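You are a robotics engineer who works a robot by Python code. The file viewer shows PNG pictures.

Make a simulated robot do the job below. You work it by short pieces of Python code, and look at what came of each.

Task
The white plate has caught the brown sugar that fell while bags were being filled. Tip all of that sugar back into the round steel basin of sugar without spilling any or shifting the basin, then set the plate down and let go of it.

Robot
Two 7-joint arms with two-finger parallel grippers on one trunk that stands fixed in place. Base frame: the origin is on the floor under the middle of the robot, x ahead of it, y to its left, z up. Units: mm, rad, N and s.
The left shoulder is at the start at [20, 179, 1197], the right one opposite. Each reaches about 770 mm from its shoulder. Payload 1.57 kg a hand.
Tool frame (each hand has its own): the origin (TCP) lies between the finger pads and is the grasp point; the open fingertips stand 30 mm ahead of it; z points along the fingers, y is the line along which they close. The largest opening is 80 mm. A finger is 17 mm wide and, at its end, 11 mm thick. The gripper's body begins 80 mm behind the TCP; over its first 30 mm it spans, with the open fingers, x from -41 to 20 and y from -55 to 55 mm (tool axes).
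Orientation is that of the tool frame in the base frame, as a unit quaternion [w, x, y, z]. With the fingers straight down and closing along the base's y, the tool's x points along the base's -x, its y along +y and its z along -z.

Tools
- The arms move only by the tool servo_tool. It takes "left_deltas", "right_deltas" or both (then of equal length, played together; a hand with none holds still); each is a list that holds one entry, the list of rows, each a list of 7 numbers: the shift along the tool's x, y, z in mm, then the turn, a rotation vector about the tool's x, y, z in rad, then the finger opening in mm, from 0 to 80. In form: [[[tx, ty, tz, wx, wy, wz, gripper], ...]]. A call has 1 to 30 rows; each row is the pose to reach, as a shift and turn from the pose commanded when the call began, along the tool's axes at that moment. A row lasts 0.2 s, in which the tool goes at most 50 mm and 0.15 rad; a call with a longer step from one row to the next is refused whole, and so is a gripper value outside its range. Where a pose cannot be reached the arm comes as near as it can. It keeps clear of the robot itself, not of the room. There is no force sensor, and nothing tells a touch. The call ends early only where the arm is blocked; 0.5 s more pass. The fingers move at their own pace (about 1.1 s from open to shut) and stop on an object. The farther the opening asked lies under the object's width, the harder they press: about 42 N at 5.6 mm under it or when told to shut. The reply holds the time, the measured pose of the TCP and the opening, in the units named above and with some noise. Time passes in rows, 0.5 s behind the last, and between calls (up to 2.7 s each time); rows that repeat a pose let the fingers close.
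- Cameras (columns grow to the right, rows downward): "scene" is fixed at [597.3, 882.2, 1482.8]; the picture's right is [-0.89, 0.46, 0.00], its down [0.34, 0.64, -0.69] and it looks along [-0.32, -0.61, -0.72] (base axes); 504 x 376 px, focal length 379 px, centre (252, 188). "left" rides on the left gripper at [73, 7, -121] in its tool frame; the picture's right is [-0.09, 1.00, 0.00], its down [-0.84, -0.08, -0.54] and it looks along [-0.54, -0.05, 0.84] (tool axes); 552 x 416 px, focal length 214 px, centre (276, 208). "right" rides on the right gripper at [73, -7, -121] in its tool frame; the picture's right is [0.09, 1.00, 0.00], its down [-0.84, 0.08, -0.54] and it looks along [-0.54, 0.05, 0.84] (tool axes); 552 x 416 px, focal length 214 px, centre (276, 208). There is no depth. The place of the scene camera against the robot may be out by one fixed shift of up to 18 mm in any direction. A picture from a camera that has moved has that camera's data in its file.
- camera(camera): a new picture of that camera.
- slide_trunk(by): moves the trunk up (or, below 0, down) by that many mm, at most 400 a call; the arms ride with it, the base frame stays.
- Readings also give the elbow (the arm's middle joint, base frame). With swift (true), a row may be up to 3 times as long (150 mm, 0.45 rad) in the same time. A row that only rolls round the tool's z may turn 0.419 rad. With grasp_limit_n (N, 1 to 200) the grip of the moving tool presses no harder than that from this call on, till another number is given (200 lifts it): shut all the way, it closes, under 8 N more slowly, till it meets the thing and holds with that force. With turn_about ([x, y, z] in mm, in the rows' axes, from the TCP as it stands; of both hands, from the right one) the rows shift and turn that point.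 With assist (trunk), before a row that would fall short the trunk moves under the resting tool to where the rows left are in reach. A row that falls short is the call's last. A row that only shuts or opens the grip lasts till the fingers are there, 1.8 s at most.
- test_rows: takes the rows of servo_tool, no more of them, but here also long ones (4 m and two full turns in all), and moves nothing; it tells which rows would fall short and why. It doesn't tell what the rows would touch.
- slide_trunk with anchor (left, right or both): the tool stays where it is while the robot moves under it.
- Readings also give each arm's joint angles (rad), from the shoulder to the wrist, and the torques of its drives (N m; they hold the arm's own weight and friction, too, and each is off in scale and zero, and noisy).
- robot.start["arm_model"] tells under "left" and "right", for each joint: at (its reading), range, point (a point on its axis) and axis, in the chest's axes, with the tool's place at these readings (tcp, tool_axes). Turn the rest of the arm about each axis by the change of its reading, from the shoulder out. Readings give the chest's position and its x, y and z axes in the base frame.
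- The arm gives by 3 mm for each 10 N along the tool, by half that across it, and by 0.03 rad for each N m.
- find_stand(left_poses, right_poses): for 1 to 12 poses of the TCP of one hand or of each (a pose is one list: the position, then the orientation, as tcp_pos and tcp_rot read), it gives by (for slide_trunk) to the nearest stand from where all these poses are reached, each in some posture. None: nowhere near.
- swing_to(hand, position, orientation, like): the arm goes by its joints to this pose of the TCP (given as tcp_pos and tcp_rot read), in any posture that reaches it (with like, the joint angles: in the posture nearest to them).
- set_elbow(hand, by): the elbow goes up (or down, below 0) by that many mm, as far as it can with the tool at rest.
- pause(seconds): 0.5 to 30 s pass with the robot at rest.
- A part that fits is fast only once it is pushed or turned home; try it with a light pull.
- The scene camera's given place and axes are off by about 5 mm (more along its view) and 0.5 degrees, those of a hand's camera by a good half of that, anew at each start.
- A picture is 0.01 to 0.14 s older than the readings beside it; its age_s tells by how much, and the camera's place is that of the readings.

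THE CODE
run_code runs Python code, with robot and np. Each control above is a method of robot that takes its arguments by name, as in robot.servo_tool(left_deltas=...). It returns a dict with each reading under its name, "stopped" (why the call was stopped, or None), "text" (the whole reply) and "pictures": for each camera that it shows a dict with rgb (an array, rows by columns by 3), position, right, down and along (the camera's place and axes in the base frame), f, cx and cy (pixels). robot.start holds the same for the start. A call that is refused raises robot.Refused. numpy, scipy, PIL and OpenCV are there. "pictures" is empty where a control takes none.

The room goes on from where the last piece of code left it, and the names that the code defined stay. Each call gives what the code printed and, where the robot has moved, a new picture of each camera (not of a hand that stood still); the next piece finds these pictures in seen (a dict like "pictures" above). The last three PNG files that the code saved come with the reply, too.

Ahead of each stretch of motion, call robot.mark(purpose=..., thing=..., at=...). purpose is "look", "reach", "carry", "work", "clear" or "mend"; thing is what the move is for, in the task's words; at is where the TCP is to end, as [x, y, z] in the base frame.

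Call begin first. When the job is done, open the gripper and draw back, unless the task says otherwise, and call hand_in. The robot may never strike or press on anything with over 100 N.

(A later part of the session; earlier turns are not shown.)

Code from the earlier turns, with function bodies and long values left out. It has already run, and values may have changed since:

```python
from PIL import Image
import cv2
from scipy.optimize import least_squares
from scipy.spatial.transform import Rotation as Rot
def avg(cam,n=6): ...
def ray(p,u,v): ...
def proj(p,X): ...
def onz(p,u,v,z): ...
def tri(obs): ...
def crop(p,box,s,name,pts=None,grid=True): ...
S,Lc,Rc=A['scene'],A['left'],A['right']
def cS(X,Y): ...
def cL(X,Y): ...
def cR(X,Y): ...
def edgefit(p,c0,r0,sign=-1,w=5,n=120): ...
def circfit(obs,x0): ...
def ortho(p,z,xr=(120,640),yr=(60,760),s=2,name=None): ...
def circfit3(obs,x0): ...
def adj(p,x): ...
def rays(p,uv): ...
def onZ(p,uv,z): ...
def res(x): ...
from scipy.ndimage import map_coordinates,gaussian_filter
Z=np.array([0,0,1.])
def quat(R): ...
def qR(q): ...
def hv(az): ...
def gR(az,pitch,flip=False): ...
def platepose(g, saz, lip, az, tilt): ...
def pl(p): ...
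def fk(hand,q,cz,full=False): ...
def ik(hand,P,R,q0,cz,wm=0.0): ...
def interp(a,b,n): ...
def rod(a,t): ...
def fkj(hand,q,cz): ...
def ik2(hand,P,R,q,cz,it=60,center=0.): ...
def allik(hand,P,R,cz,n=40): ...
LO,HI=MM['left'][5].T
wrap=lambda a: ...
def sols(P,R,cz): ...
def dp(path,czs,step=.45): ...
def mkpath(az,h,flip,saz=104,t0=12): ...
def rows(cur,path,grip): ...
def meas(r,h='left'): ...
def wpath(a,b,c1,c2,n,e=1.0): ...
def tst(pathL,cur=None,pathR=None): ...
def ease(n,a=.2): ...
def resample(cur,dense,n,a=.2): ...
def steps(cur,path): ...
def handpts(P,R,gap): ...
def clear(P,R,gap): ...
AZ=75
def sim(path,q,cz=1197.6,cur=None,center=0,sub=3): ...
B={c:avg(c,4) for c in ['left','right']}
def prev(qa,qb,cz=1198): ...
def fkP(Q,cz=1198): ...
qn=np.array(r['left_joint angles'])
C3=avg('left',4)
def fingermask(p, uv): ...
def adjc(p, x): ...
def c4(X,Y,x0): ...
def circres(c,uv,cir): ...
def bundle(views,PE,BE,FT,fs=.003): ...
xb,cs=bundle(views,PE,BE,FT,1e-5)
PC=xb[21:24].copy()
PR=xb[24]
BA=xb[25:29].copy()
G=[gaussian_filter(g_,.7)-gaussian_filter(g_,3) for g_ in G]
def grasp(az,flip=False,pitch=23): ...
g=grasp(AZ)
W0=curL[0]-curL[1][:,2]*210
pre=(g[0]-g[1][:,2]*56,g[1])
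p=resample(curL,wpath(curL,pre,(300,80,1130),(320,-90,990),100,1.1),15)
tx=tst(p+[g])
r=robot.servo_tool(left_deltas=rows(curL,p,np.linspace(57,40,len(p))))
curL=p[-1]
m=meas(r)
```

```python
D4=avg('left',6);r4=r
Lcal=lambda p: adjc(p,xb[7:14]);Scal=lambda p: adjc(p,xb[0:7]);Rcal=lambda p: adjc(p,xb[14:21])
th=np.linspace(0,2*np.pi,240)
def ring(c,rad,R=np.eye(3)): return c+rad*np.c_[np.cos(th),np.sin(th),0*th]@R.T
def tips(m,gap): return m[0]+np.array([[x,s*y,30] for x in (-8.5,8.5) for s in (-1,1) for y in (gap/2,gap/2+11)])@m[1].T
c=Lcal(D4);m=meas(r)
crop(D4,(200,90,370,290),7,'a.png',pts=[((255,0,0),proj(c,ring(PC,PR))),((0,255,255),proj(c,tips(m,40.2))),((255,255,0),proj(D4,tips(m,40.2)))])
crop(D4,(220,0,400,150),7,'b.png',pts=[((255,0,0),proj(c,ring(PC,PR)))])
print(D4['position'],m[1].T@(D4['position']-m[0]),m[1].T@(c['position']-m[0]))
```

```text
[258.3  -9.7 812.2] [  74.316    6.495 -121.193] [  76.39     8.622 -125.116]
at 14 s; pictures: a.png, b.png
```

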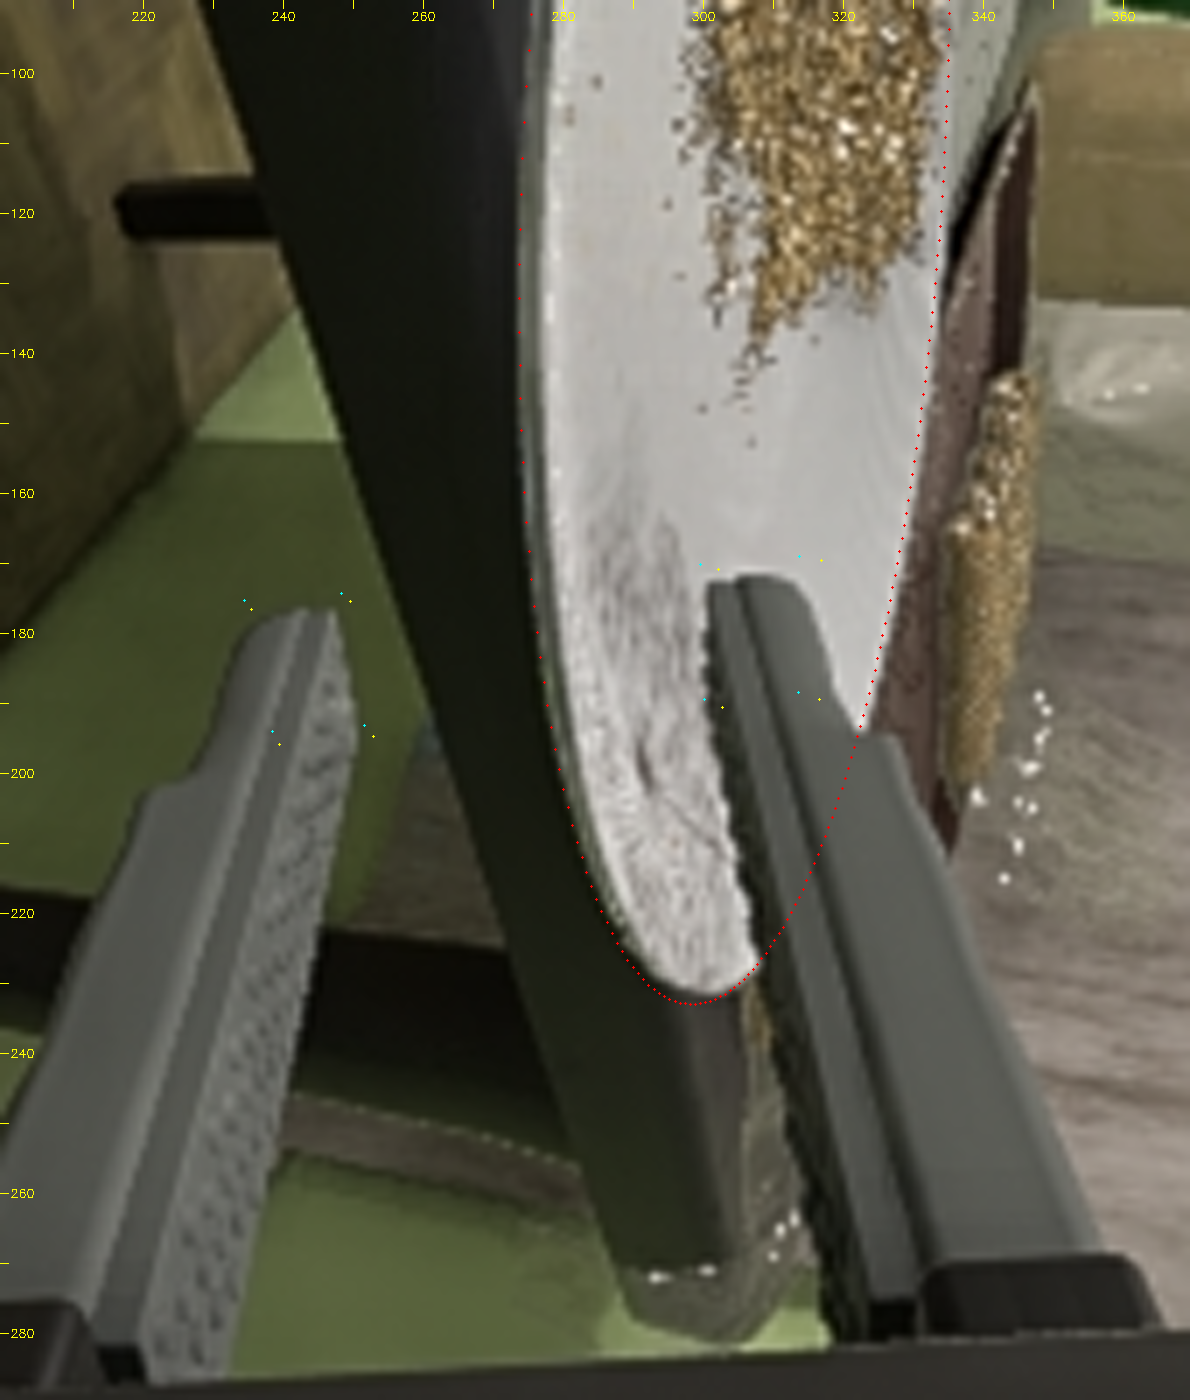

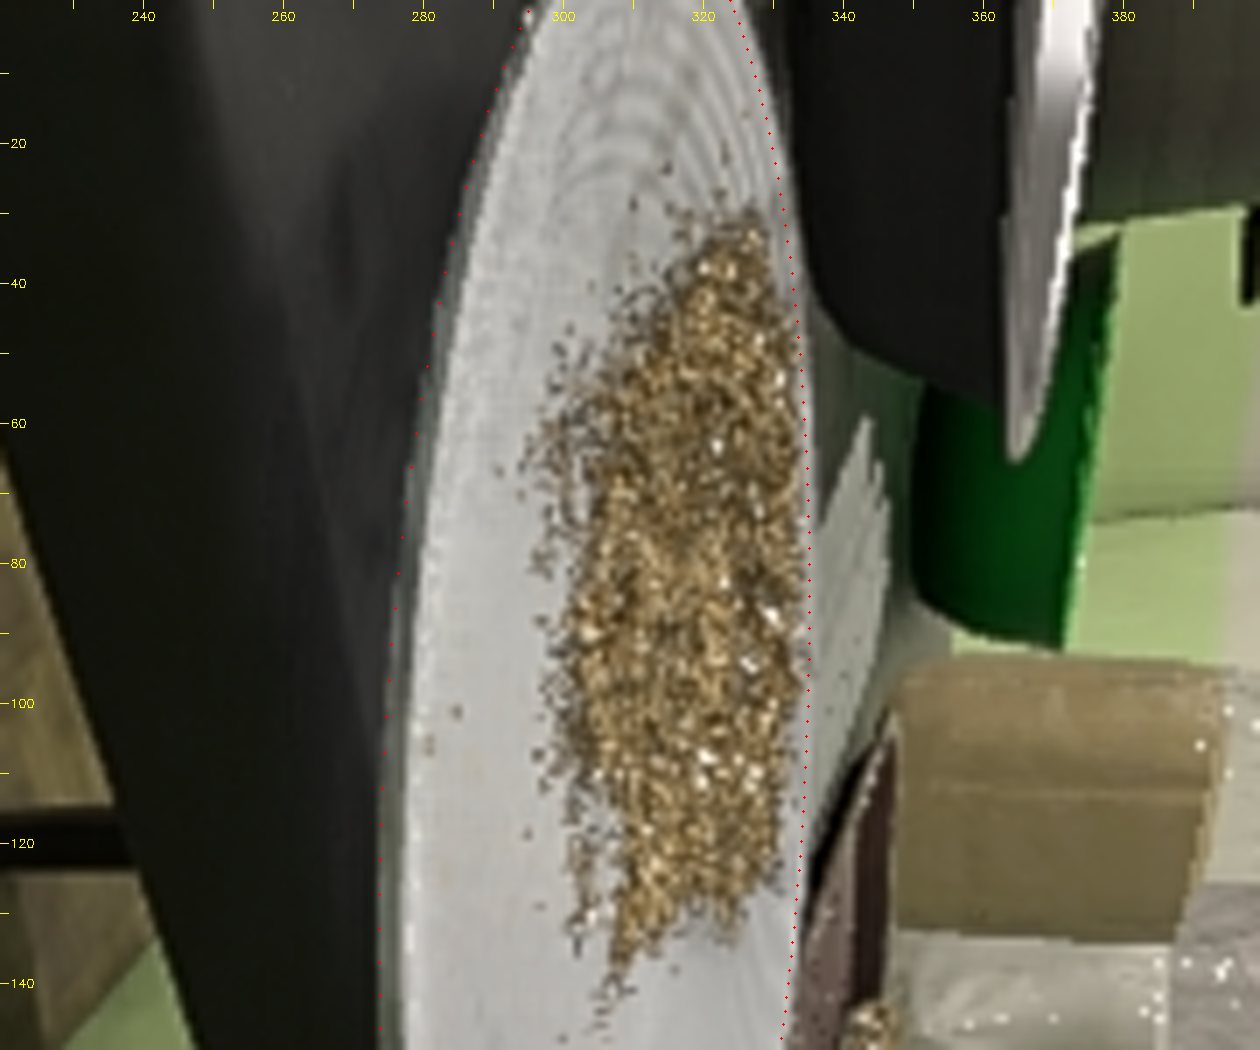

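```python
# tool pose from the (quiet) camera pose and the mean mount
def camM(p): return np.c_[p['right'],p['down'],p['along']]
rs=[robot.camera(camera='left') for i in range(3)]
print([k for k in rs[0].keys()])
m=meas(r4)
pairs=[(meas(robot.start),Lc),(m,D4),((np.array([309.4,300.8,989.9]),qR([0.035,0.126,0.958,0.254])),C3),((np.array([306.2,243.9,911.3]),qR([0.035,0.051,0.959,0.276])),B['left'])]
MT=np.mean([t[1].T@(c['position']-t[0]) for t,c in pairs],0);MR=Rot.from_matrix([t[1].T@camM(c) for t,c in pairs]).mean().as_matrix()
print(MT,[(t[1].T@(c['position']-t[0])).round(1) for t,c in pairs])
def toolfrom(c):
    R=Rot.from_matrix(camM(c)@MR.T).as_matrix();return c['position']-R@MT,R
curL=toolfrom(D4);print(curL[0],m[0],Rot.from_matrix(curL[1]@g[1].T).as_rotvec())
g=grasp(AZ);g=(g[0]+[0,0,.6]+g[1][:,2]*1.5,g[1])
print('rim in tool at grasp',g[1].T@(np.r_[PC[:2],744.7]-hv(AZ)*PR-g[0]))
p=resample(curL,interp(curL,g,20),6,.35)+[g]*5
gr=[36,32,28,24,20,16,12.5,9,5.5,0,0]
print(tst(p))
robot.mark(purpose='reach',thing='white plate',at=[float(v) for v in g[0]])
r=robot.servo_tool(left_deltas=rows(curL,p,gr));print(r['text']);curL=g
m=meas(r);print(m[0]-curL[0],Rot.from_matrix(m[1]@curL[1].T).as_rotvec())
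```

```text
['stopped', 'text', 'taken', 'pictures']
[  73.37     6.23  -120.772] [array([  72.8,    7. , -120.8]), array([  74.3,    6.5, -121.2]), array([  72.5,    5.5, -120.8]), array([  73.9,    6. , -120.3])]
[356.918  76.977 759.573] [357.9  77.1 759.3] [0.007 0.003 0.003]
rim in tool at grasp [  0.      0.241 -13.984]
every row is in reach
time_s: 16.4
left_tcp_pos: [369.8, 129.8, 739.5]
left_tcp_rot: [0.079, 0.103, 0.826, 0.549]
left_finger_gap: 5.0
left_joint angles: [0.956, -0.148, -2.25, 0.853, 0.862, -1.857, 1.204]
left_joint torques: [8.19, -6.05, 1.91, 0.73, -0.28, 0.2, -0.79]
left_elbow: [242.8, 112.3, 1015.6]
right_tcp_pos: [367.6, -178.7, 1130.1]
right_tcp_rot: [0.0, 0.0, 1.0, 0.0]
right_finger_gap: 80.1
right_joint angles: [1.915, 0.89, -1.503, 1.874, -1.257, 1.82, -2.11]
right_joint torques: [10.14, -1.38, 5.63, -1.23, 0.06, 0.02, 0.01]
right_elbow: [215.1, -387.5, 1267.4]
left joints allow a turn about the tool's z of: [4.189, -1.92]
trunk travel left (down, up): [-250.0, 320.0]
chest position: [-0.1, 0.2, 1194.3]
chest axes: [[1.0, 0.0, 0.0002], [0.0, 1.0, -0.0001], [-0.0002, 0.0001, 1.0]]
[0.089 1.427 0.486] [ 0.001 -0.018  0.002]
at 16 s; pictures: scene, left
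```

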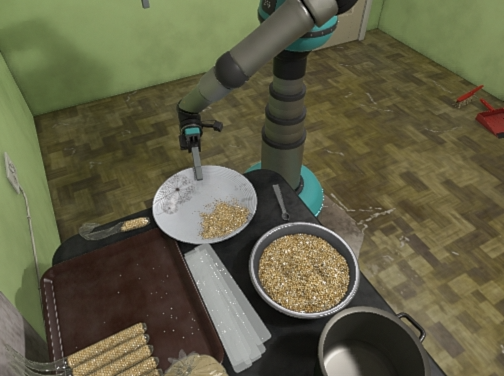

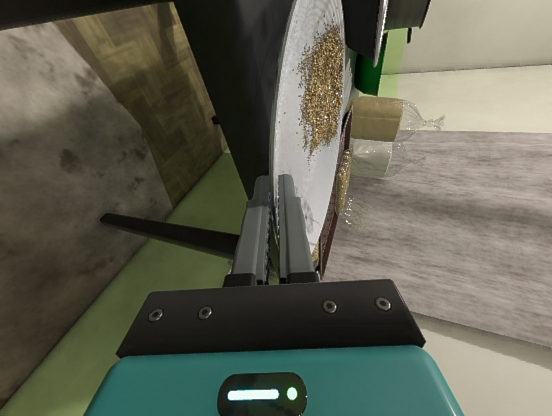

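```python
def edge3(p,c0,Rp,r0,w=4,n=160,thr=1.0):
    g_=cv2.cvtColor(p['rgb'],cv2.COLOR_RGB2GRAY).astype(np.float32)
    t=np.linspace(0,2*np.pi,n,endpoint=False);X=c0+r0*np.c_[np.cos(t),np.sin(t),0*t]@Rp.T
    uv=proj(p,X);tt=np.roll(uv,-1,0)-np.roll(uv,1,0);nn=np.c_[tt[:,1],-tt[:,0]];nn/=np.linalg.norm(nn,axis=1)[:,None]
    nn*=np.sign(((uv-uv.mean(0))*nn).sum(1))[:,None];s=np.arange(-w,w+.01,.1);out=[]
    from scipy.ndimage import gaussian_filter1d,spline_filter
    gs=spline_filter(g_)
    for q,m_ in zip(uv,nn):
        pts=q+s[:,None]*m_
        if pts.min()<1 or pts[:,0].max()>g_.shape[1]-2 or pts[:,1].max()>g_.shape[0]-2: continue
        d=-gaussian_filter1d(map_coordinates(gs,[pts[:,1],pts[:,0]],order=3,prefilter=False),4,order=1);i=d.argmax()
        if d[i]>thr: out.append(pts[i])
    return np.array(out)
from scipy.spatial import cKDTree
tD=np.linspace(0,2*np.pi,1500);UC=np.c_[np.cos(tD),np.sin(tD),0*tD]
def fitplate(cams,c0,Rp,w=4,iters=2):
    for it in range(iters):
        Es=[edge3(c,c0,Rp,PR,w=w if it==0 else 2.5) for c in cams]
        def res(x):
            Rn=Rp@Rot.from_rotvec([x[3],x[4],0]).as_matrix();X=c0+x[:3]+PR*UC@Rn.T;o=[]
            for c,e in zip(cams,Es):
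                if len(e)==0: continue
                uv=proj(c,X);i=cKDTree(uv[:-1]).query(e)[1];t=uv[i+1]-uv[i];t/=np.linalg.norm(t,axis=1)[:,None];d=e-uv[i]
                o.append(d[:,0]*t[:,1]-d[:,1]*t[:,0])
            return np.concatenate(o)
        o=least_squares(res,np.zeros(5),loss='cauchy',f_scale=.4,x_scale=[1,1,1,.01,.01]);x=o.x
        c0=c0+x[:3];Rp=Rp@Rot.from_rotvec([x[3],x[4],0]).as_matrix()
    return c0,Rp,np.median(abs(o.fun))
def snap(n=3):
    return {c:avg(c,n) for c in ['scene','left','right']}
N5=snap()
c3=[Scal(N5['scene']),Lcal(N5['left']),Rcal(N5['right'])]
for sel in [(0,1,2),(0,2),(0,1)]:
    c0,Rp,e=fitplate([c3[i] for i in sel],PC,np.eye(3));print(sel,c0,Rp[:,2],e)
c0,Rp,e=fitplate([Scal(S),Rcal(B['right'])],PC,np.eye(3));print('before',c0,Rp[:,2],e)
crop(N5['left'],(220,0,400,290),5,'a.png',pts=[((255,0,0),proj(c3[1],ring(PC,PR)))])
crop(N5['scene'],(130,130,300,260),7,'b.png',pts=[((255,0,0),proj(c3[0],ring(PC,PR)))])
tl=toolfrom(N5['left']);print(tl[0]-g[0],Rot.from_matrix(g[1].T@tl[1]).as_rotvec())
```

```text
(0, 1, 2) [402.249 247.984 744.516] [ 0.001 -0.005  1.   ] 0.22187078253052187
(0, 2) [402.056 247.79  743.384] [0.003 0.001 1.   ] 0.1006666596068748
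(0, 1) [402.369 248.559 744.59 ] [-0.    -0.006  1.   ] 0.15746044583527719
before [401.529 247.346 743.305] [-0.001 -0.     1.   ] 0.1018143739819345
[-0.203  1.893  1.131] [-0.006 -0.003 -0.014]
at 17 s; pictures: a.png, b.png
```

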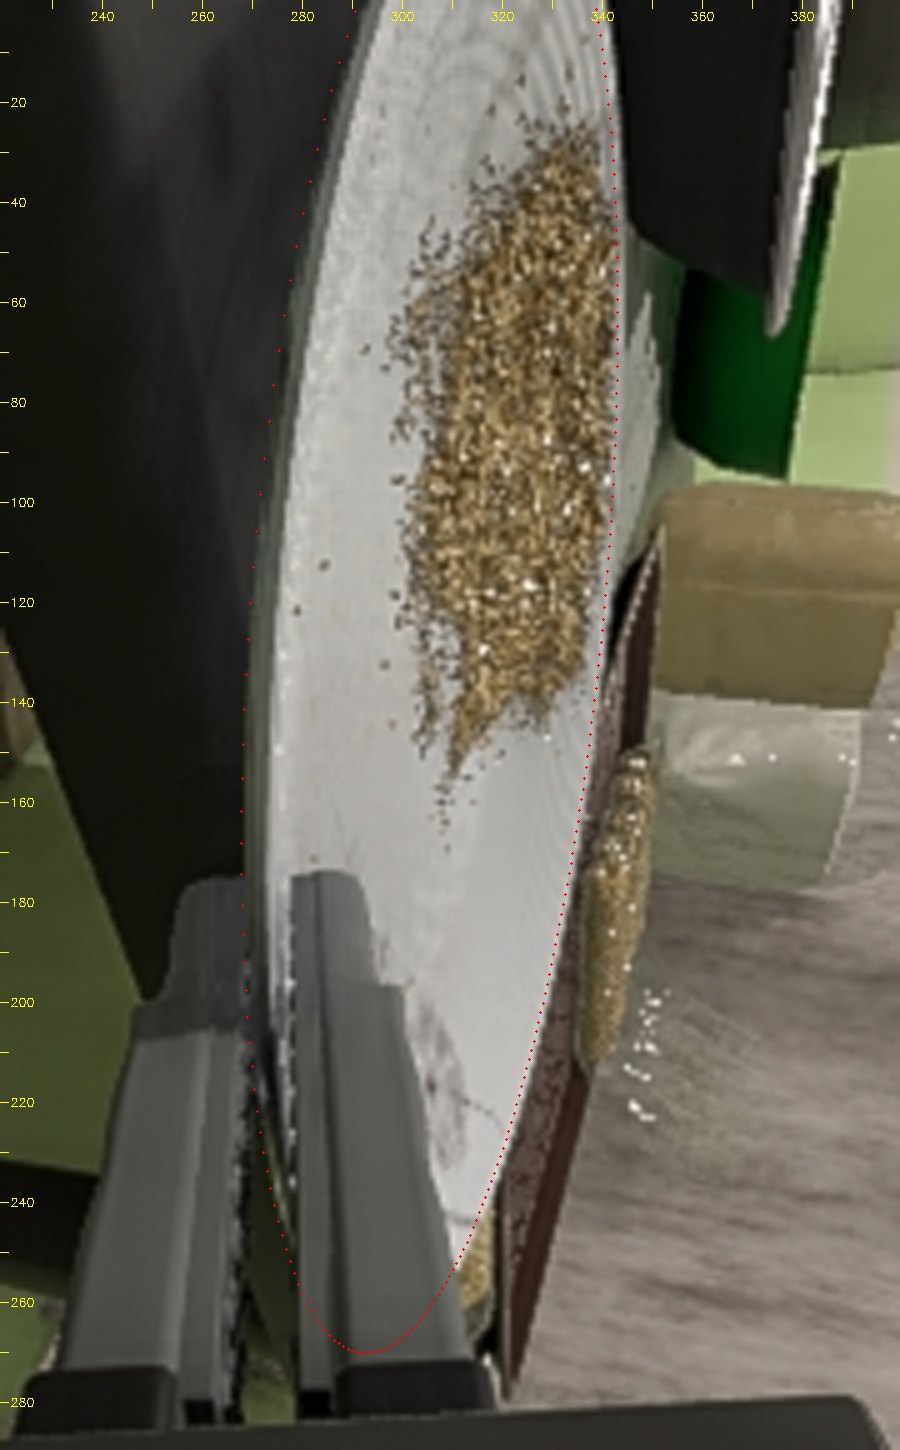

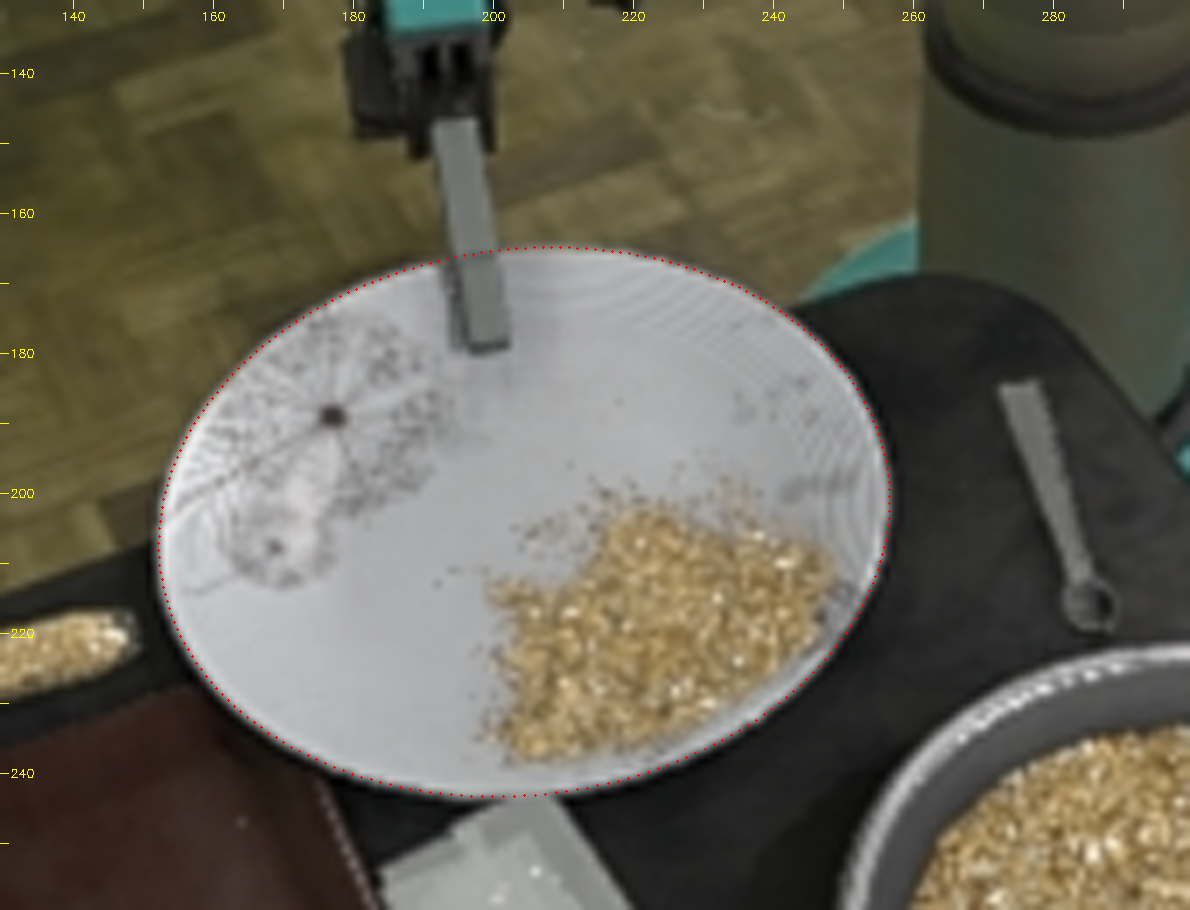

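```python
G0=(g[0].copy(),g[1].copy())
up=(g[0]+[0,12,75],g[1])
dense=[(g[0]+np.array([0,12*t*t,75*t]),g[1]) for t in np.linspace(0,1,21)[1:]]
p=resample(curL,dense,9,.45);print(tst(p),steps(curL,p))
robot.mark(purpose='carry',thing='white plate',at=[float(v) for v in up[0]])
r=robot.servo_tool(left_deltas=rows(curL,p,0));print(r['text']);curL=p[-1]
N6=snap();c3=[Scal(N6['scene']),Lcal(N6['left']),Rcal(N6['right'])]
tl=toolfrom(N6['left']);print(tl[0]-curL[0],Rot.from_matrix(curL[1].T@tl[1]).as_rotvec())
crop(N6['left'],(220,0,400,290),4,'a.png',pts=[((255,0,0),proj(c3[1],ring(PC+[0,12,75],PR)))])
crop(N6['scene'],(120,100,300,260),6,'b.png',pts=[((255,0,0),proj(c3[0],ring(PC+[0,12,75],PR)))])
```

```text
every row is in reach (np.float64(13.7), 0.0)
time_s: 18.8
left_tcp_pos: [369.2, 140.0, 812.2]
left_tcp_rot: [0.073, 0.111, 0.827, 0.547]
left_finger_gap: 5.2
left_joint angles: [1.178, 0.002, -2.203, 1.295, 0.965, -2.018, 1.302]
left_joint torques: [12.34, -2.92, 2.2, -0.19, -0.87, -2.4, -0.31]
left_elbow: [285.3, 157.0, 1071.2]
right_tcp_pos: [368.1, -178.6, 1129.9]
right_tcp_rot: [0.0, 0.0, 1.0, 0.0]
right_finger_gap: 80.1
right_joint angles: [1.911, 0.892, -1.506, 1.88, -1.26, 1.815, -2.108]
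right_joint torques: [10.41, -1.79, 5.56, -1.25, 0.02, 0.03, 0.06]
right_elbow: [211.1, -386.2, 1268.4]
left joints allow a turn about the tool's z of: [4.363, -1.571]
trunk travel left (down, up): [-250.0, 320.0]
chest position: [0.0, 0.5, 1197.1]
chest axes: [[1.0, 0.0, -0.0003], [0.0, 1.0, -0.0001], [0.0003, 0.0001, 1.0]]
[ 0.515  0.952 -1.903] [ 0.003 -0.002  0.003]
at 19 s; pictures: scene, left, a.png, b.png
```

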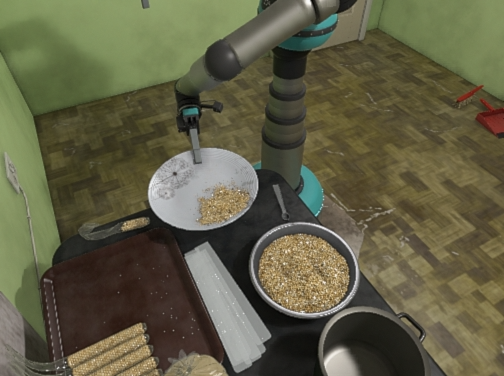

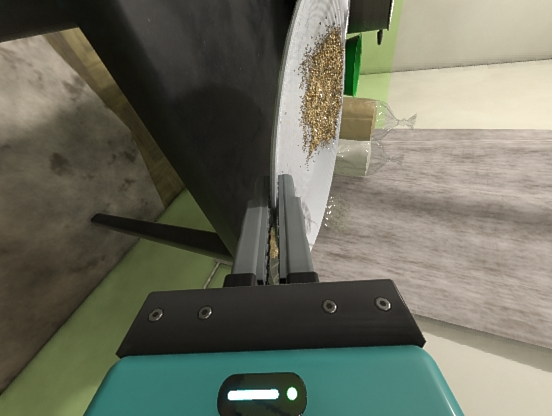

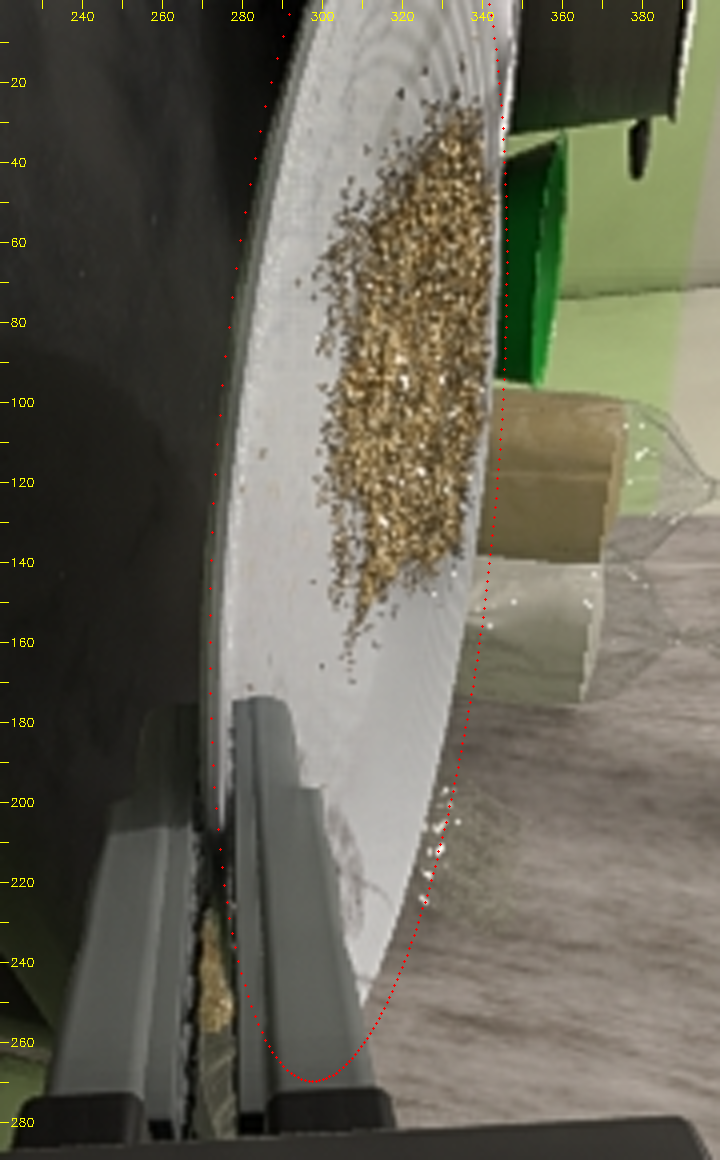

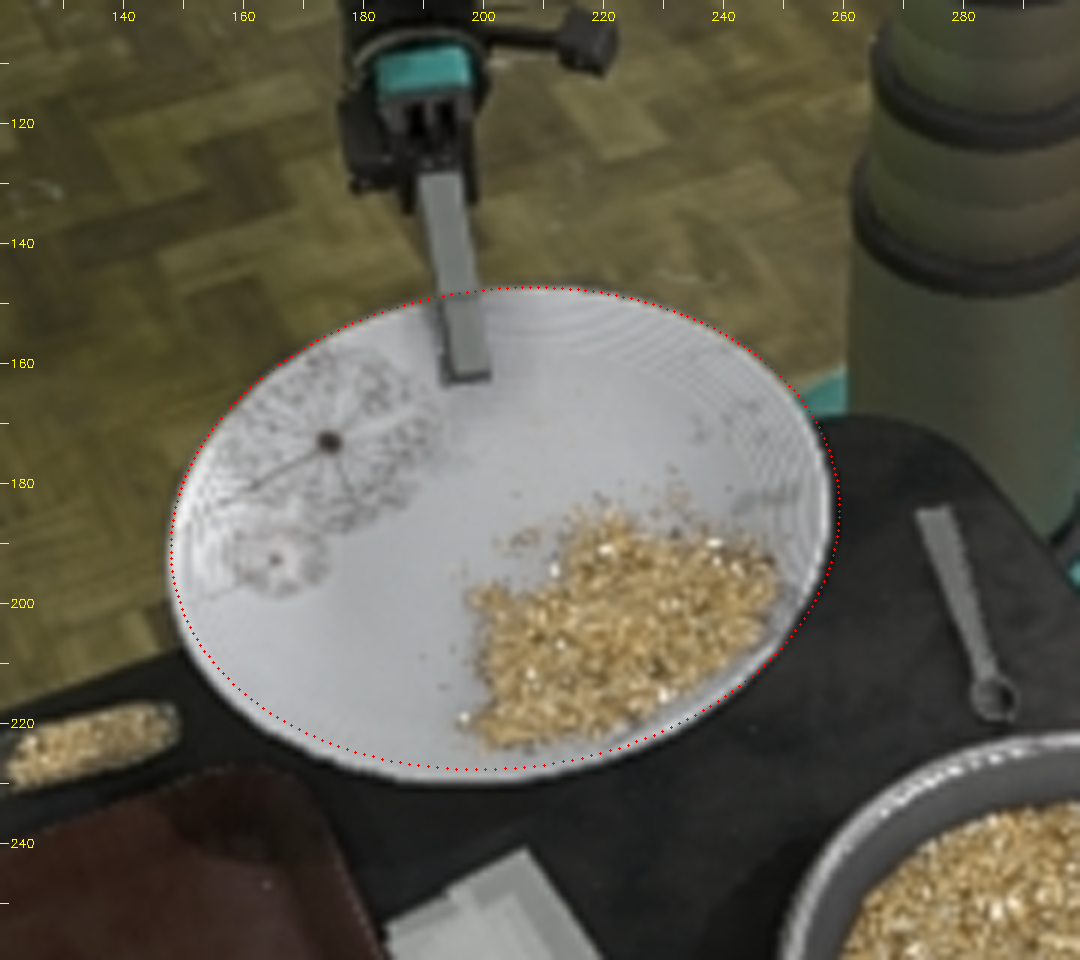

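```python
for sel in [(0,2),(0,1,2)]:
    c0,Rp,e=fitplate([c3[i] for i in sel],PC+[0,12,70],np.eye(3),w=5,iters=3);print(sel,c0,Rp[:,2],e)
    if sel==(0,2): cS_,RS_=c0,Rp
c0,Rp=cS_,RS_
# plate in the commanded tool frame
pc_t=curL[1].T@(c0-curL[0]);pR_t=curL[1].T@Rp
def ppose(lip,h,tilt,saz=104,roll=0):
    Q=Rot.from_rotvec(np.cross(Z,hv(h))*np.radians(tilt)).as_matrix()@Rot.from_rotvec(hv(h)*np.radians(roll)).as_matrix()@Rot.from_rotvec(Z*np.radians(h-saz)).as_matrix()
    c=np.asarray(lip)-Q@hv(saz)*PR;R=Q@pR_t.T
    return c-R@pc_t,R
def plate_of(T): return T[0]+T[1]@pc_t,T[1]@pR_t
# sugar map in the plate's frame
def sugarmap(cam,c0,Rp,name,s=3):
    xs=np.arange(-145,145,1/s);Y,X=np.meshgrid(xs,xs);rr=np.hypot(X,Y)
    zz=np.interp(rr,[0,72,84,96,108,120,136,200],[723.5,723.5,725.5,728.8,733.7,739,745.5,745.5])-743.5
    uv=proj(cam,c0+np.stack([X,Y,zz],-1)@Rp.T).astype(np.float32);im=cv2.remap(cam['rgb'],uv[...,0],uv[...,1],cv2.INTER_CUBIC)
    for k in (-80,0,80):
        a=hv(104)[:2];b=hv(194)[:2]*k;p1=((b-100*a)[::-1]+145)*s;p2=((b+140*a)[::-1]+145)*s
        cv2.line(im,tuple(int(v) for v in p1),tuple(int(v) for v in p2),(255,0,0),1)
    Image.fromarray(im).save(name)
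sugarmap(c3[0],c0,Rp,'a.png')
qn=np.array(r['left_joint angles'])
for h in [120,130,140,150,160]:
    print('h',h)
    for t in [10,20,40,55,65,75,85]:
        T_=ppose(np.r_[BA[:2],800]-hv(h)*15,h,t);s=sols(*T_,1197)
        if s is None: print('  ',t,None);continue
        Q,m,el=s;k=(m>0.0)&(Q[:,5]<0)&(Q[:,0]>.3)&(Q[:,2]<-.5)
        i=np.where(k,m,-9).argmax()
        print('  ',t,Q[i].round(2),m[i].round(2),'j2',Q[k,1].min().round(2) if k.any() else None,Q[k,1].max().round(2) if k.any() else None,el[i].round())
```

```text
(0, 2) [404.205 257.417 813.4  ] [0.04  0.012 0.999] 0.10304977325608136
(0, 1, 2) [404.498 257.954 814.989] [0.042 0.002 0.999] 0.25371970625319984
h 120
   10 [ 1.44  0.45 -2.34  1.62  1.09 -1.78  1.5 ] 0.22 j2 0.34 0.59 [ 287.  288. 1143.]
   20 [ 1.61  0.63 -2.31  1.89  1.06 -1.74  1.55] 0.25 j2 0.48 0.78 [ 268.  336. 1187.]
   40 [ 1.7   1.19 -2.02  2.26  0.93 -1.73  1.36] 0.25 j2 1.04 1.22 [ 153.  441. 1202.]
   55 [ 2.22  1.62 -2.28  2.37  1.   -1.58  1.08] 0.14 j2 1.61 1.64 [  37.  472. 1187.]
   65 [ 2.66  2.03 -2.36  2.34  1.03 -1.74  0.69] 0.17 j2 1.85 2.21 [ -13.  451. 1090.]
   75 [ 2.58  2.17 -2.08  2.24  1.2  -1.69  0.48] 0.27 j2 2.04 2.37 [ -45.  435. 1068.]
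   85 [ 1.75  2.16 -1.58  2.07  1.64 -1.16  0.33] 0.4 j2 2.16 2.4 [-117.  438. 1172.]
h 130
   10 [ 1.42  0.37 -2.31  1.26  1.22 -1.73  1.34] 0.25 j2 0.26 0.5 [ 293.  267. 1136.]
   20 [ 1.57  0.58 -2.24  1.58  1.17 -1.72  1.43] 0.29 j2 0.42 0.7 [ 276.  322. 1179.]
   40 [ 1.81  1.04 -2.14  2.03  1.08 -1.66  1.44] 0.34 j2 0.89 1.11 [ 186.  420. 1222.]
   55 [ 0.95  1.44 -0.98  2.22  1.   -1.7   1.2 ] 0.29 j2 1.38 1.46 [  78.  466. 1175.]
   65 [ 2.31  1.76 -2.2   2.27  1.08 -1.57  1.04] 0.24 j2 1.72 1.92 [   8.  471. 1164.]
   75 [ 2.64  2.1  -2.2   2.24  1.1  -1.71  0.73] 0.27 j2 1.95 2.28 [ -27.  444. 1078.]
   85 [ 2.39  2.2  -1.9   2.15  1.31 -1.53  0.57] 0.36 j2 2.13 2.43 [ -76.  432. 1082.]
h 140
   10 [ 1.3   0.25 -2.24  0.71  1.27 -1.71  1.07] 0.3 j2 0.15 0.32 [ 293.  230. 1103.]
   20 [ 1.52  0.48 -2.23  1.19  1.29 -1.68  1.29] 0.33 j2 0.36 0.58 [ 287.  296. 1167.]
   40 [ 1.8   0.94 -2.15  1.77  1.19 -1.64  1.45] 0.37 j2 0.77 1.01 [ 210.  401. 1226.]
   55 [ 1.98  1.32 -2.1   2.04  1.12 -1.59  1.39] 0.42 j2 1.2 1.34 [ 115.  456. 1222.]
   65 [ 1.04  1.6  -1.02  2.16  1.11 -1.53  1.28] 0.35 j2 1.6 1.61 [  42.  472. 1201.]
   75 [ 2.57  1.96 -2.26  2.22  1.07 -1.65  1.01] 0.3 j2 1.84 2.17 [ -13.  458. 1112.]
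   85 [ 2.6   2.21 -2.05  2.2   1.13 -1.66  0.77] 0.31 j2 2.08 2.4 [ -47.  430. 1060.]
h 150
   10 None
   20 [ 1.39  0.31 -2.2   0.57  1.38 -1.66  1.02] 0.35 j2 0.22 0.36 [ 297.  246. 1129.]
   40 [ 1.77  0.83 -2.15  1.47  1.3  -1.61  1.41] 0.39 j2 0.69 0.9 [ 232.  380. 1224.]
   55 [ 1.94  1.2  -2.09  1.85  1.19 -1.59  1.47] 0.42 j2 1.1 1.24 [ 144.  443. 1230.]
   65 [ 2.12  1.47 -2.13  2.03  1.13 -1.55  1.43] 0.43 j2 1.42 1.48 [  74.  468. 1213.]
   75 [ 2.35  1.78 -2.17  2.16  1.08 -1.57  1.29] 0.35 j2 1.74 1.98 [   5.  470. 1160.]
   85 [ 2.64  2.14 -2.15  2.22  1.02 -1.68  1.02] 0.29 j2 2.0 2.32 [ -33.  438. 1068.]
h 160
   10 None
   20 None
   40 [ 1.71  0.72 -2.14  1.12  1.39 -1.61  1.34] 0.4 j2 0.59 0.78 [ 254.  355. 1214.]
   55 [ 1.91  1.1  -2.1   1.63  1.26 -1.58  1.52] 0.42 j2 0.98 1.15 [ 169.  429. 1235.]
   65 [ 2.03  1.36 -2.08  1.88  1.17 -1.57  1.56] 0.44 j2 1.26 1.38 [ 102.  460. 1223.]
   75 [ 1.75  1.63 -1.67  2.07  1.1  -1.53  1.53] 0.44 j2 1.63 1.71 [  30.  473. 1196.]
   85 [ 2.64  2.04 -2.25  2.21  0.95 -1.69  1.28] 0.3 j2 1.9 2.22 [ -19.  450. 1090.]
at 19 s; pictures: a.png
```

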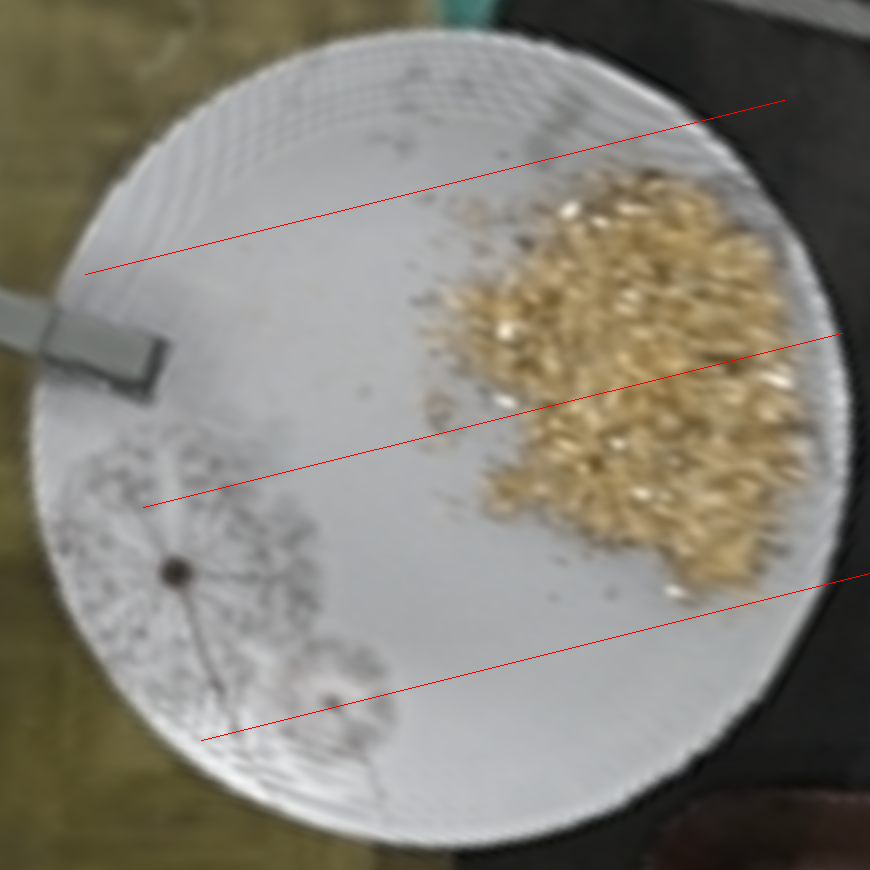

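```python
SAZ=101.5
rr_,tt_=np.meshgrid(np.r_[np.arange(0,136,4),136.4],np.radians(np.arange(0,360,3)))
UND=np.c_[(rr_*np.cos(tt_)).ravel(),(rr_*np.sin(tt_)).ravel(),np.interp(rr_.ravel(),[0,80,96,108,120,136.4],[718,718,724,729,734.5,742])-743.5]
def pclear(T):
    c,R=plate_of(T);X=c+UND@R.T;d=np.linalg.norm(X[:,:2]-BA[:2],axis=1)
    rim=np.hypot(d-113,X[:,2]-(BA[2]-2)).min()-6
    ins=d<105;sg=(X[ins,2]-np.interp(d[ins],[0,30,50,105],[768,768,760,760])).min() if ins.any() else 99
    return round(rim),round(sg),round(X[:,2].min())
def pourpose(t):
    h=np.interp(t,[14,42,90],[134,148,152]);z=np.interp(t,[14,25,40,60,90],[812,802,794,790,790]);b=np.interp(t,[14,45,70],[6,10,12])
    return ppose(np.r_[BA[:2],z]-hv(h)*b,h,t,SAZ)
def carry(T0,T1,n=60,hump=12):
    (ca,Ra),(cb,Rb)=plate_of(T0),plate_of(T1)
    def split(R):
        n_=R[:,2];ax=np.cross(Z,n_);tv=ax/np.linalg.norm(ax)*np.arccos(n_[2]);Y=Rot.from_rotvec(-tv).as_matrix()@R
        return tv,np.arctan2(Y[1,0],Y[0,0])
    (ta,ya),(tb,yb)=split(Ra),split(Rb);out=[]
    for s in np.linspace(0,1,n+1)[1:]:
        w=s**1.8
        R=Rot.from_rotvec(ta+(tb-ta)*w).as_matrix()@Rot.from_rotvec(Z*(ya+(yb-ya)*s)).as_matrix()
        c=ca+(cb-ca)*s+Z*hump*np.sin(np.pi*s)*0;RT=R@pR_t.T;out.append((c-RT@pc_t,RT))
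    return out
T1=pourpose(14);pc=resample(curL,carry(curL,T1),14,.35);print(steps(curL,pc))
pp=[pourpose(t) for t in np.arange(18,79,4)]
for T_,(q,e,m,ps) in zip(pc+pp,sim(pc+pp,np.clip(qn,LO,HI),cur=curL,cz=1197)):
    c,R=plate_of(T_);print(T_[0].round(),c.round(),round(np.degrees(np.arccos(R[2,2]))),pclear(T_),q.round(2),round(e),round(sols(*T_,1197)[1].max(),2))
print(tst(pc+pp))
```

```text
(np.float64(21.4), 0.064)
[371. 144. 815.] [404. 261. 814.] 2 (65, 99, 785) [ 1.2  -0.   -2.22  1.29  1.   -2.01  1.32] 0 0.16
[373. 151. 816.] [403. 269. 815.] 2 (60, 99, 787) [ 1.2   0.01 -2.22  1.29  1.01 -2.    1.31] 0 0.16
[376. 162. 818.] [402. 282. 817.] 2 (51, 99, 789) [ 1.21  0.04 -2.21  1.29  1.02 -2.    1.31] 0 0.16
[381. 179. 821.] [401. 300. 820.] 2 (43, 99, 792) [ 1.23  0.08 -2.2   1.28  1.03 -1.99  1.31] 0 0.17
[387. 199. 826.] [399. 320. 824.] 2 (36, 99, 795) [ 1.25  0.13 -2.19  1.27  1.05 -1.98  1.31] 0 0.17
[393. 219. 831.] [398. 341. 827.] 3 (30, 57, 798) [ 1.27  0.18 -2.17  1.27  1.06 -1.96  1.31] 0 0.18
[399. 239. 836.] [396. 360. 830.] 4 (25, 50, 799) [ 1.29  0.24 -2.16  1.27  1.07 -1.94  1.31] 0 0.19
[404. 258. 842.] [395. 380. 833.] 6 (21, 45, 800) [ 1.31  0.29 -2.14  1.26  1.08 -1.92  1.31] 0 0.21
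[409. 278. 848.] [394. 398. 837.] 8 (21, 42, 801) [ 1.33  0.34 -2.13  1.26  1.09 -1.9   1.3 ] 0 0.22
[414. 297. 855.] [392. 416. 839.] 10 (22, 41, 801) [ 1.36  0.4  -2.11  1.25  1.11 -1.87  1.29] 0 0.25
[417. 313. 861.] [391. 431. 842.] 11 (24, 41, 801) [ 1.37  0.44 -2.1   1.25  1.12 -1.85  1.28] 0 0.26
[420. 325. 865.] [390. 441. 844.] 13 (26, 40, 801) [ 1.39  0.47 -2.09  1.24  1.12 -1.84  1.27] 0 0.27
[421. 331. 868.] [390. 447. 845.] 14 (27, 39, 801) [ 1.4   0.49 -2.08  1.24  1.13 -1.83  1.26] 0 0.27
[422. 335. 869.] [390. 450. 845.] 14 (27, 38, 801) [ 1.4   0.5  -2.08  1.24  1.13 -1.83  1.26] 0 0.27
[426. 342. 882.] [392. 455. 851.] 18 (29, 36, 802) [ 1.44  0.56 -2.05  1.28  1.14 -1.81  1.27] 0 0.3
[430. 350. 894.] [393. 460. 856.] 22 (31, 34, 802) [ 1.48  0.62 -2.02  1.32  1.15 -1.79  1.29] 0 0.32
[432. 359. 907.] [393. 466. 861.] 26 (33, 32, 800) [ 1.51  0.68 -2.    1.36  1.16 -1.77  1.3 ] 0 0.34
[432. 369. 920.] [393. 472. 868.] 30 (37, 30, 798) [ 1.55  0.74 -1.97  1.4   1.17 -1.76  1.32] 0 0.34
[432. 379. 932.] [392. 478. 873.] 34 (38, 28, 796) [ 1.58  0.81 -1.95  1.45  1.18 -1.74  1.34] 0 0.38
[430. 389. 944.] [390. 484. 879.] 38 (38, 26, 794) [ 1.61  0.88 -1.93  1.49  1.18 -1.72  1.36] 0 0.39
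[427. 399. 955.] [388. 491. 885.] 42 (38, 24, 792) [ 1.64  0.95 -1.91  1.54  1.19 -1.7   1.38] 0 0.39
[418. 406. 967.] [383. 495. 891.] 46 (39, 24, 792) [ 1.68  1.04 -1.89  1.63  1.18 -1.69  1.4 ] 0 0.4
[408. 413. 978.] [377. 499. 896.] 50 (40, 23, 791) [ 1.71  1.13 -1.87  1.72  1.17 -1.67  1.41] 0 0.41
[398. 420. 988.] [372. 503. 902.] 54 (40, 22, 790) [ 1.73  1.22 -1.85  1.8   1.16 -1.64  1.42] 0 0.42
[387. 428. 996.] [365. 507. 906.] 58 (41, 22, 790) [ 1.76  1.31 -1.83  1.87  1.15 -1.62  1.42] 0 0.46
[ 375.  436. 1005.] [359. 511. 910.] 62 (42, 21, 789) [ 1.78  1.41 -1.81  1.94  1.15 -1.59  1.41] 0 0.57
[ 363.  444. 1012.] [352. 516. 915.] 66 (43, 21, 789) [ 1.8   1.5  -1.79  2.    1.15 -1.55  1.39] 0 0.51
[ 350.  452. 1019.] [345. 521. 918.] 70 (44, 21, 789) [ 1.82  1.6  -1.78  2.05  1.15 -1.51  1.37] 0 0.46
[ 337.  460. 1024.] [337. 525. 921.] 74 (44, 22, 790) [ 1.84  1.7  -1.76  2.09  1.16 -1.47  1.34] 0 0.42
[ 323.  468. 1028.] [329. 530. 923.] 78 (45, 22, 790) [ 1.86  1.8  -1.74  2.13  1.17 -1.42  1.3 ] 0 0.38
every row is in reach
at 19 s; pictures: scene
```

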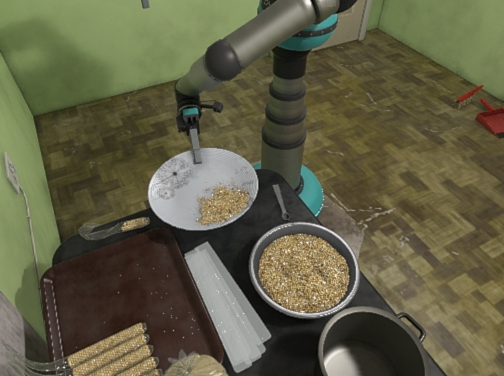

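```python
robot.mark(purpose='carry',thing='white plate',at=[float(v) for v in pc[-1][0]])
UP=curL
r=robot.servo_tool(left_deltas=rows(curL,pc,0));print(r['text']);curL=pc[-1]
def check(name='b.png',n=3):
    global N,c3
    N=snap(n);c3=[Scal(N['scene']),Lcal(N['left']),Rcal(N['right'])]
    tl=toolfrom(N['left']);print('tool err',tl[0]-curL[0],Rot.from_matrix(curL[1].T@tl[1]).as_rotvec())
    c,R=plate_of(curL);c1,R1,e=fitplate([c3[0]],c,R,w=4,iters=2);print('plan',c,R[:,2],'seen',c1,R1[:,2],e)
    crop(N['scene'],(150,110,380,330),5,name,pts=[((255,0,0),proj(c3[0],ring(c,PR,R))),((0,255,255),proj(c3[0],ring(BA[:3],BA[3]))),((0,0,255),proj(c3[0],np.array([np.r_[BA[:2],z] for z in range(765,800,2)])))])
    crop(N['left'],(190,0,450,290),4,'a.png',pts=[((255,0,0),proj(c3[1],ring(c,PR,R)))])
check()
```

```text
time_s: 22.5
left_tcp_pos: [421.9, 335.9, 869.6]
left_tcp_rot: [-0.01, -0.174, 0.865, 0.471]
left_finger_gap: 5.2
left_joint angles: [1.41, 0.517, -2.07, 1.265, 1.117, -1.841, 1.258]
left_joint torques: [14.7, -0.52, 2.81, -0.84, -1.23, -1.94, -0.28]
left_elbow: [278.0, 299.2, 1136.9]
right_tcp_pos: [368.1, -178.4, 1130.0]
right_tcp_rot: [0.0, 0.0, 1.0, 0.0]
right_finger_gap: 80.1
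right_joint angles: [1.922, 0.887, -1.501, 1.868, -1.25, 1.827, -2.11]
right_joint torques: [10.11, -1.6, 5.57, -1.02, 0.03, 0.02, 0.04]
right_elbow: [211.7, -389.3, 1265.6]
left joints allow a turn about the tool's z of: [4.189, -1.745]
trunk travel left (down, up): [-250.0, 320.0]
chest position: [-0.2, 1.6, 1190.5]
chest axes: [[1.0, 0.0, -0.0002], [0.0, 1.0, -0.0003], [0.0002, 0.0003, 1.0]]
tool err [-0.311  0.636  1.209] [-0.003 -0.005  0.   ]
plan [389.752 450.052 844.998] [-0.168  0.174  0.97 ] seen [389.978 448.833 848.352] [-0.167  0.162  0.973] 0.12121530050437866
at 23 s; pictures: scene, left, b.png, a.png
```

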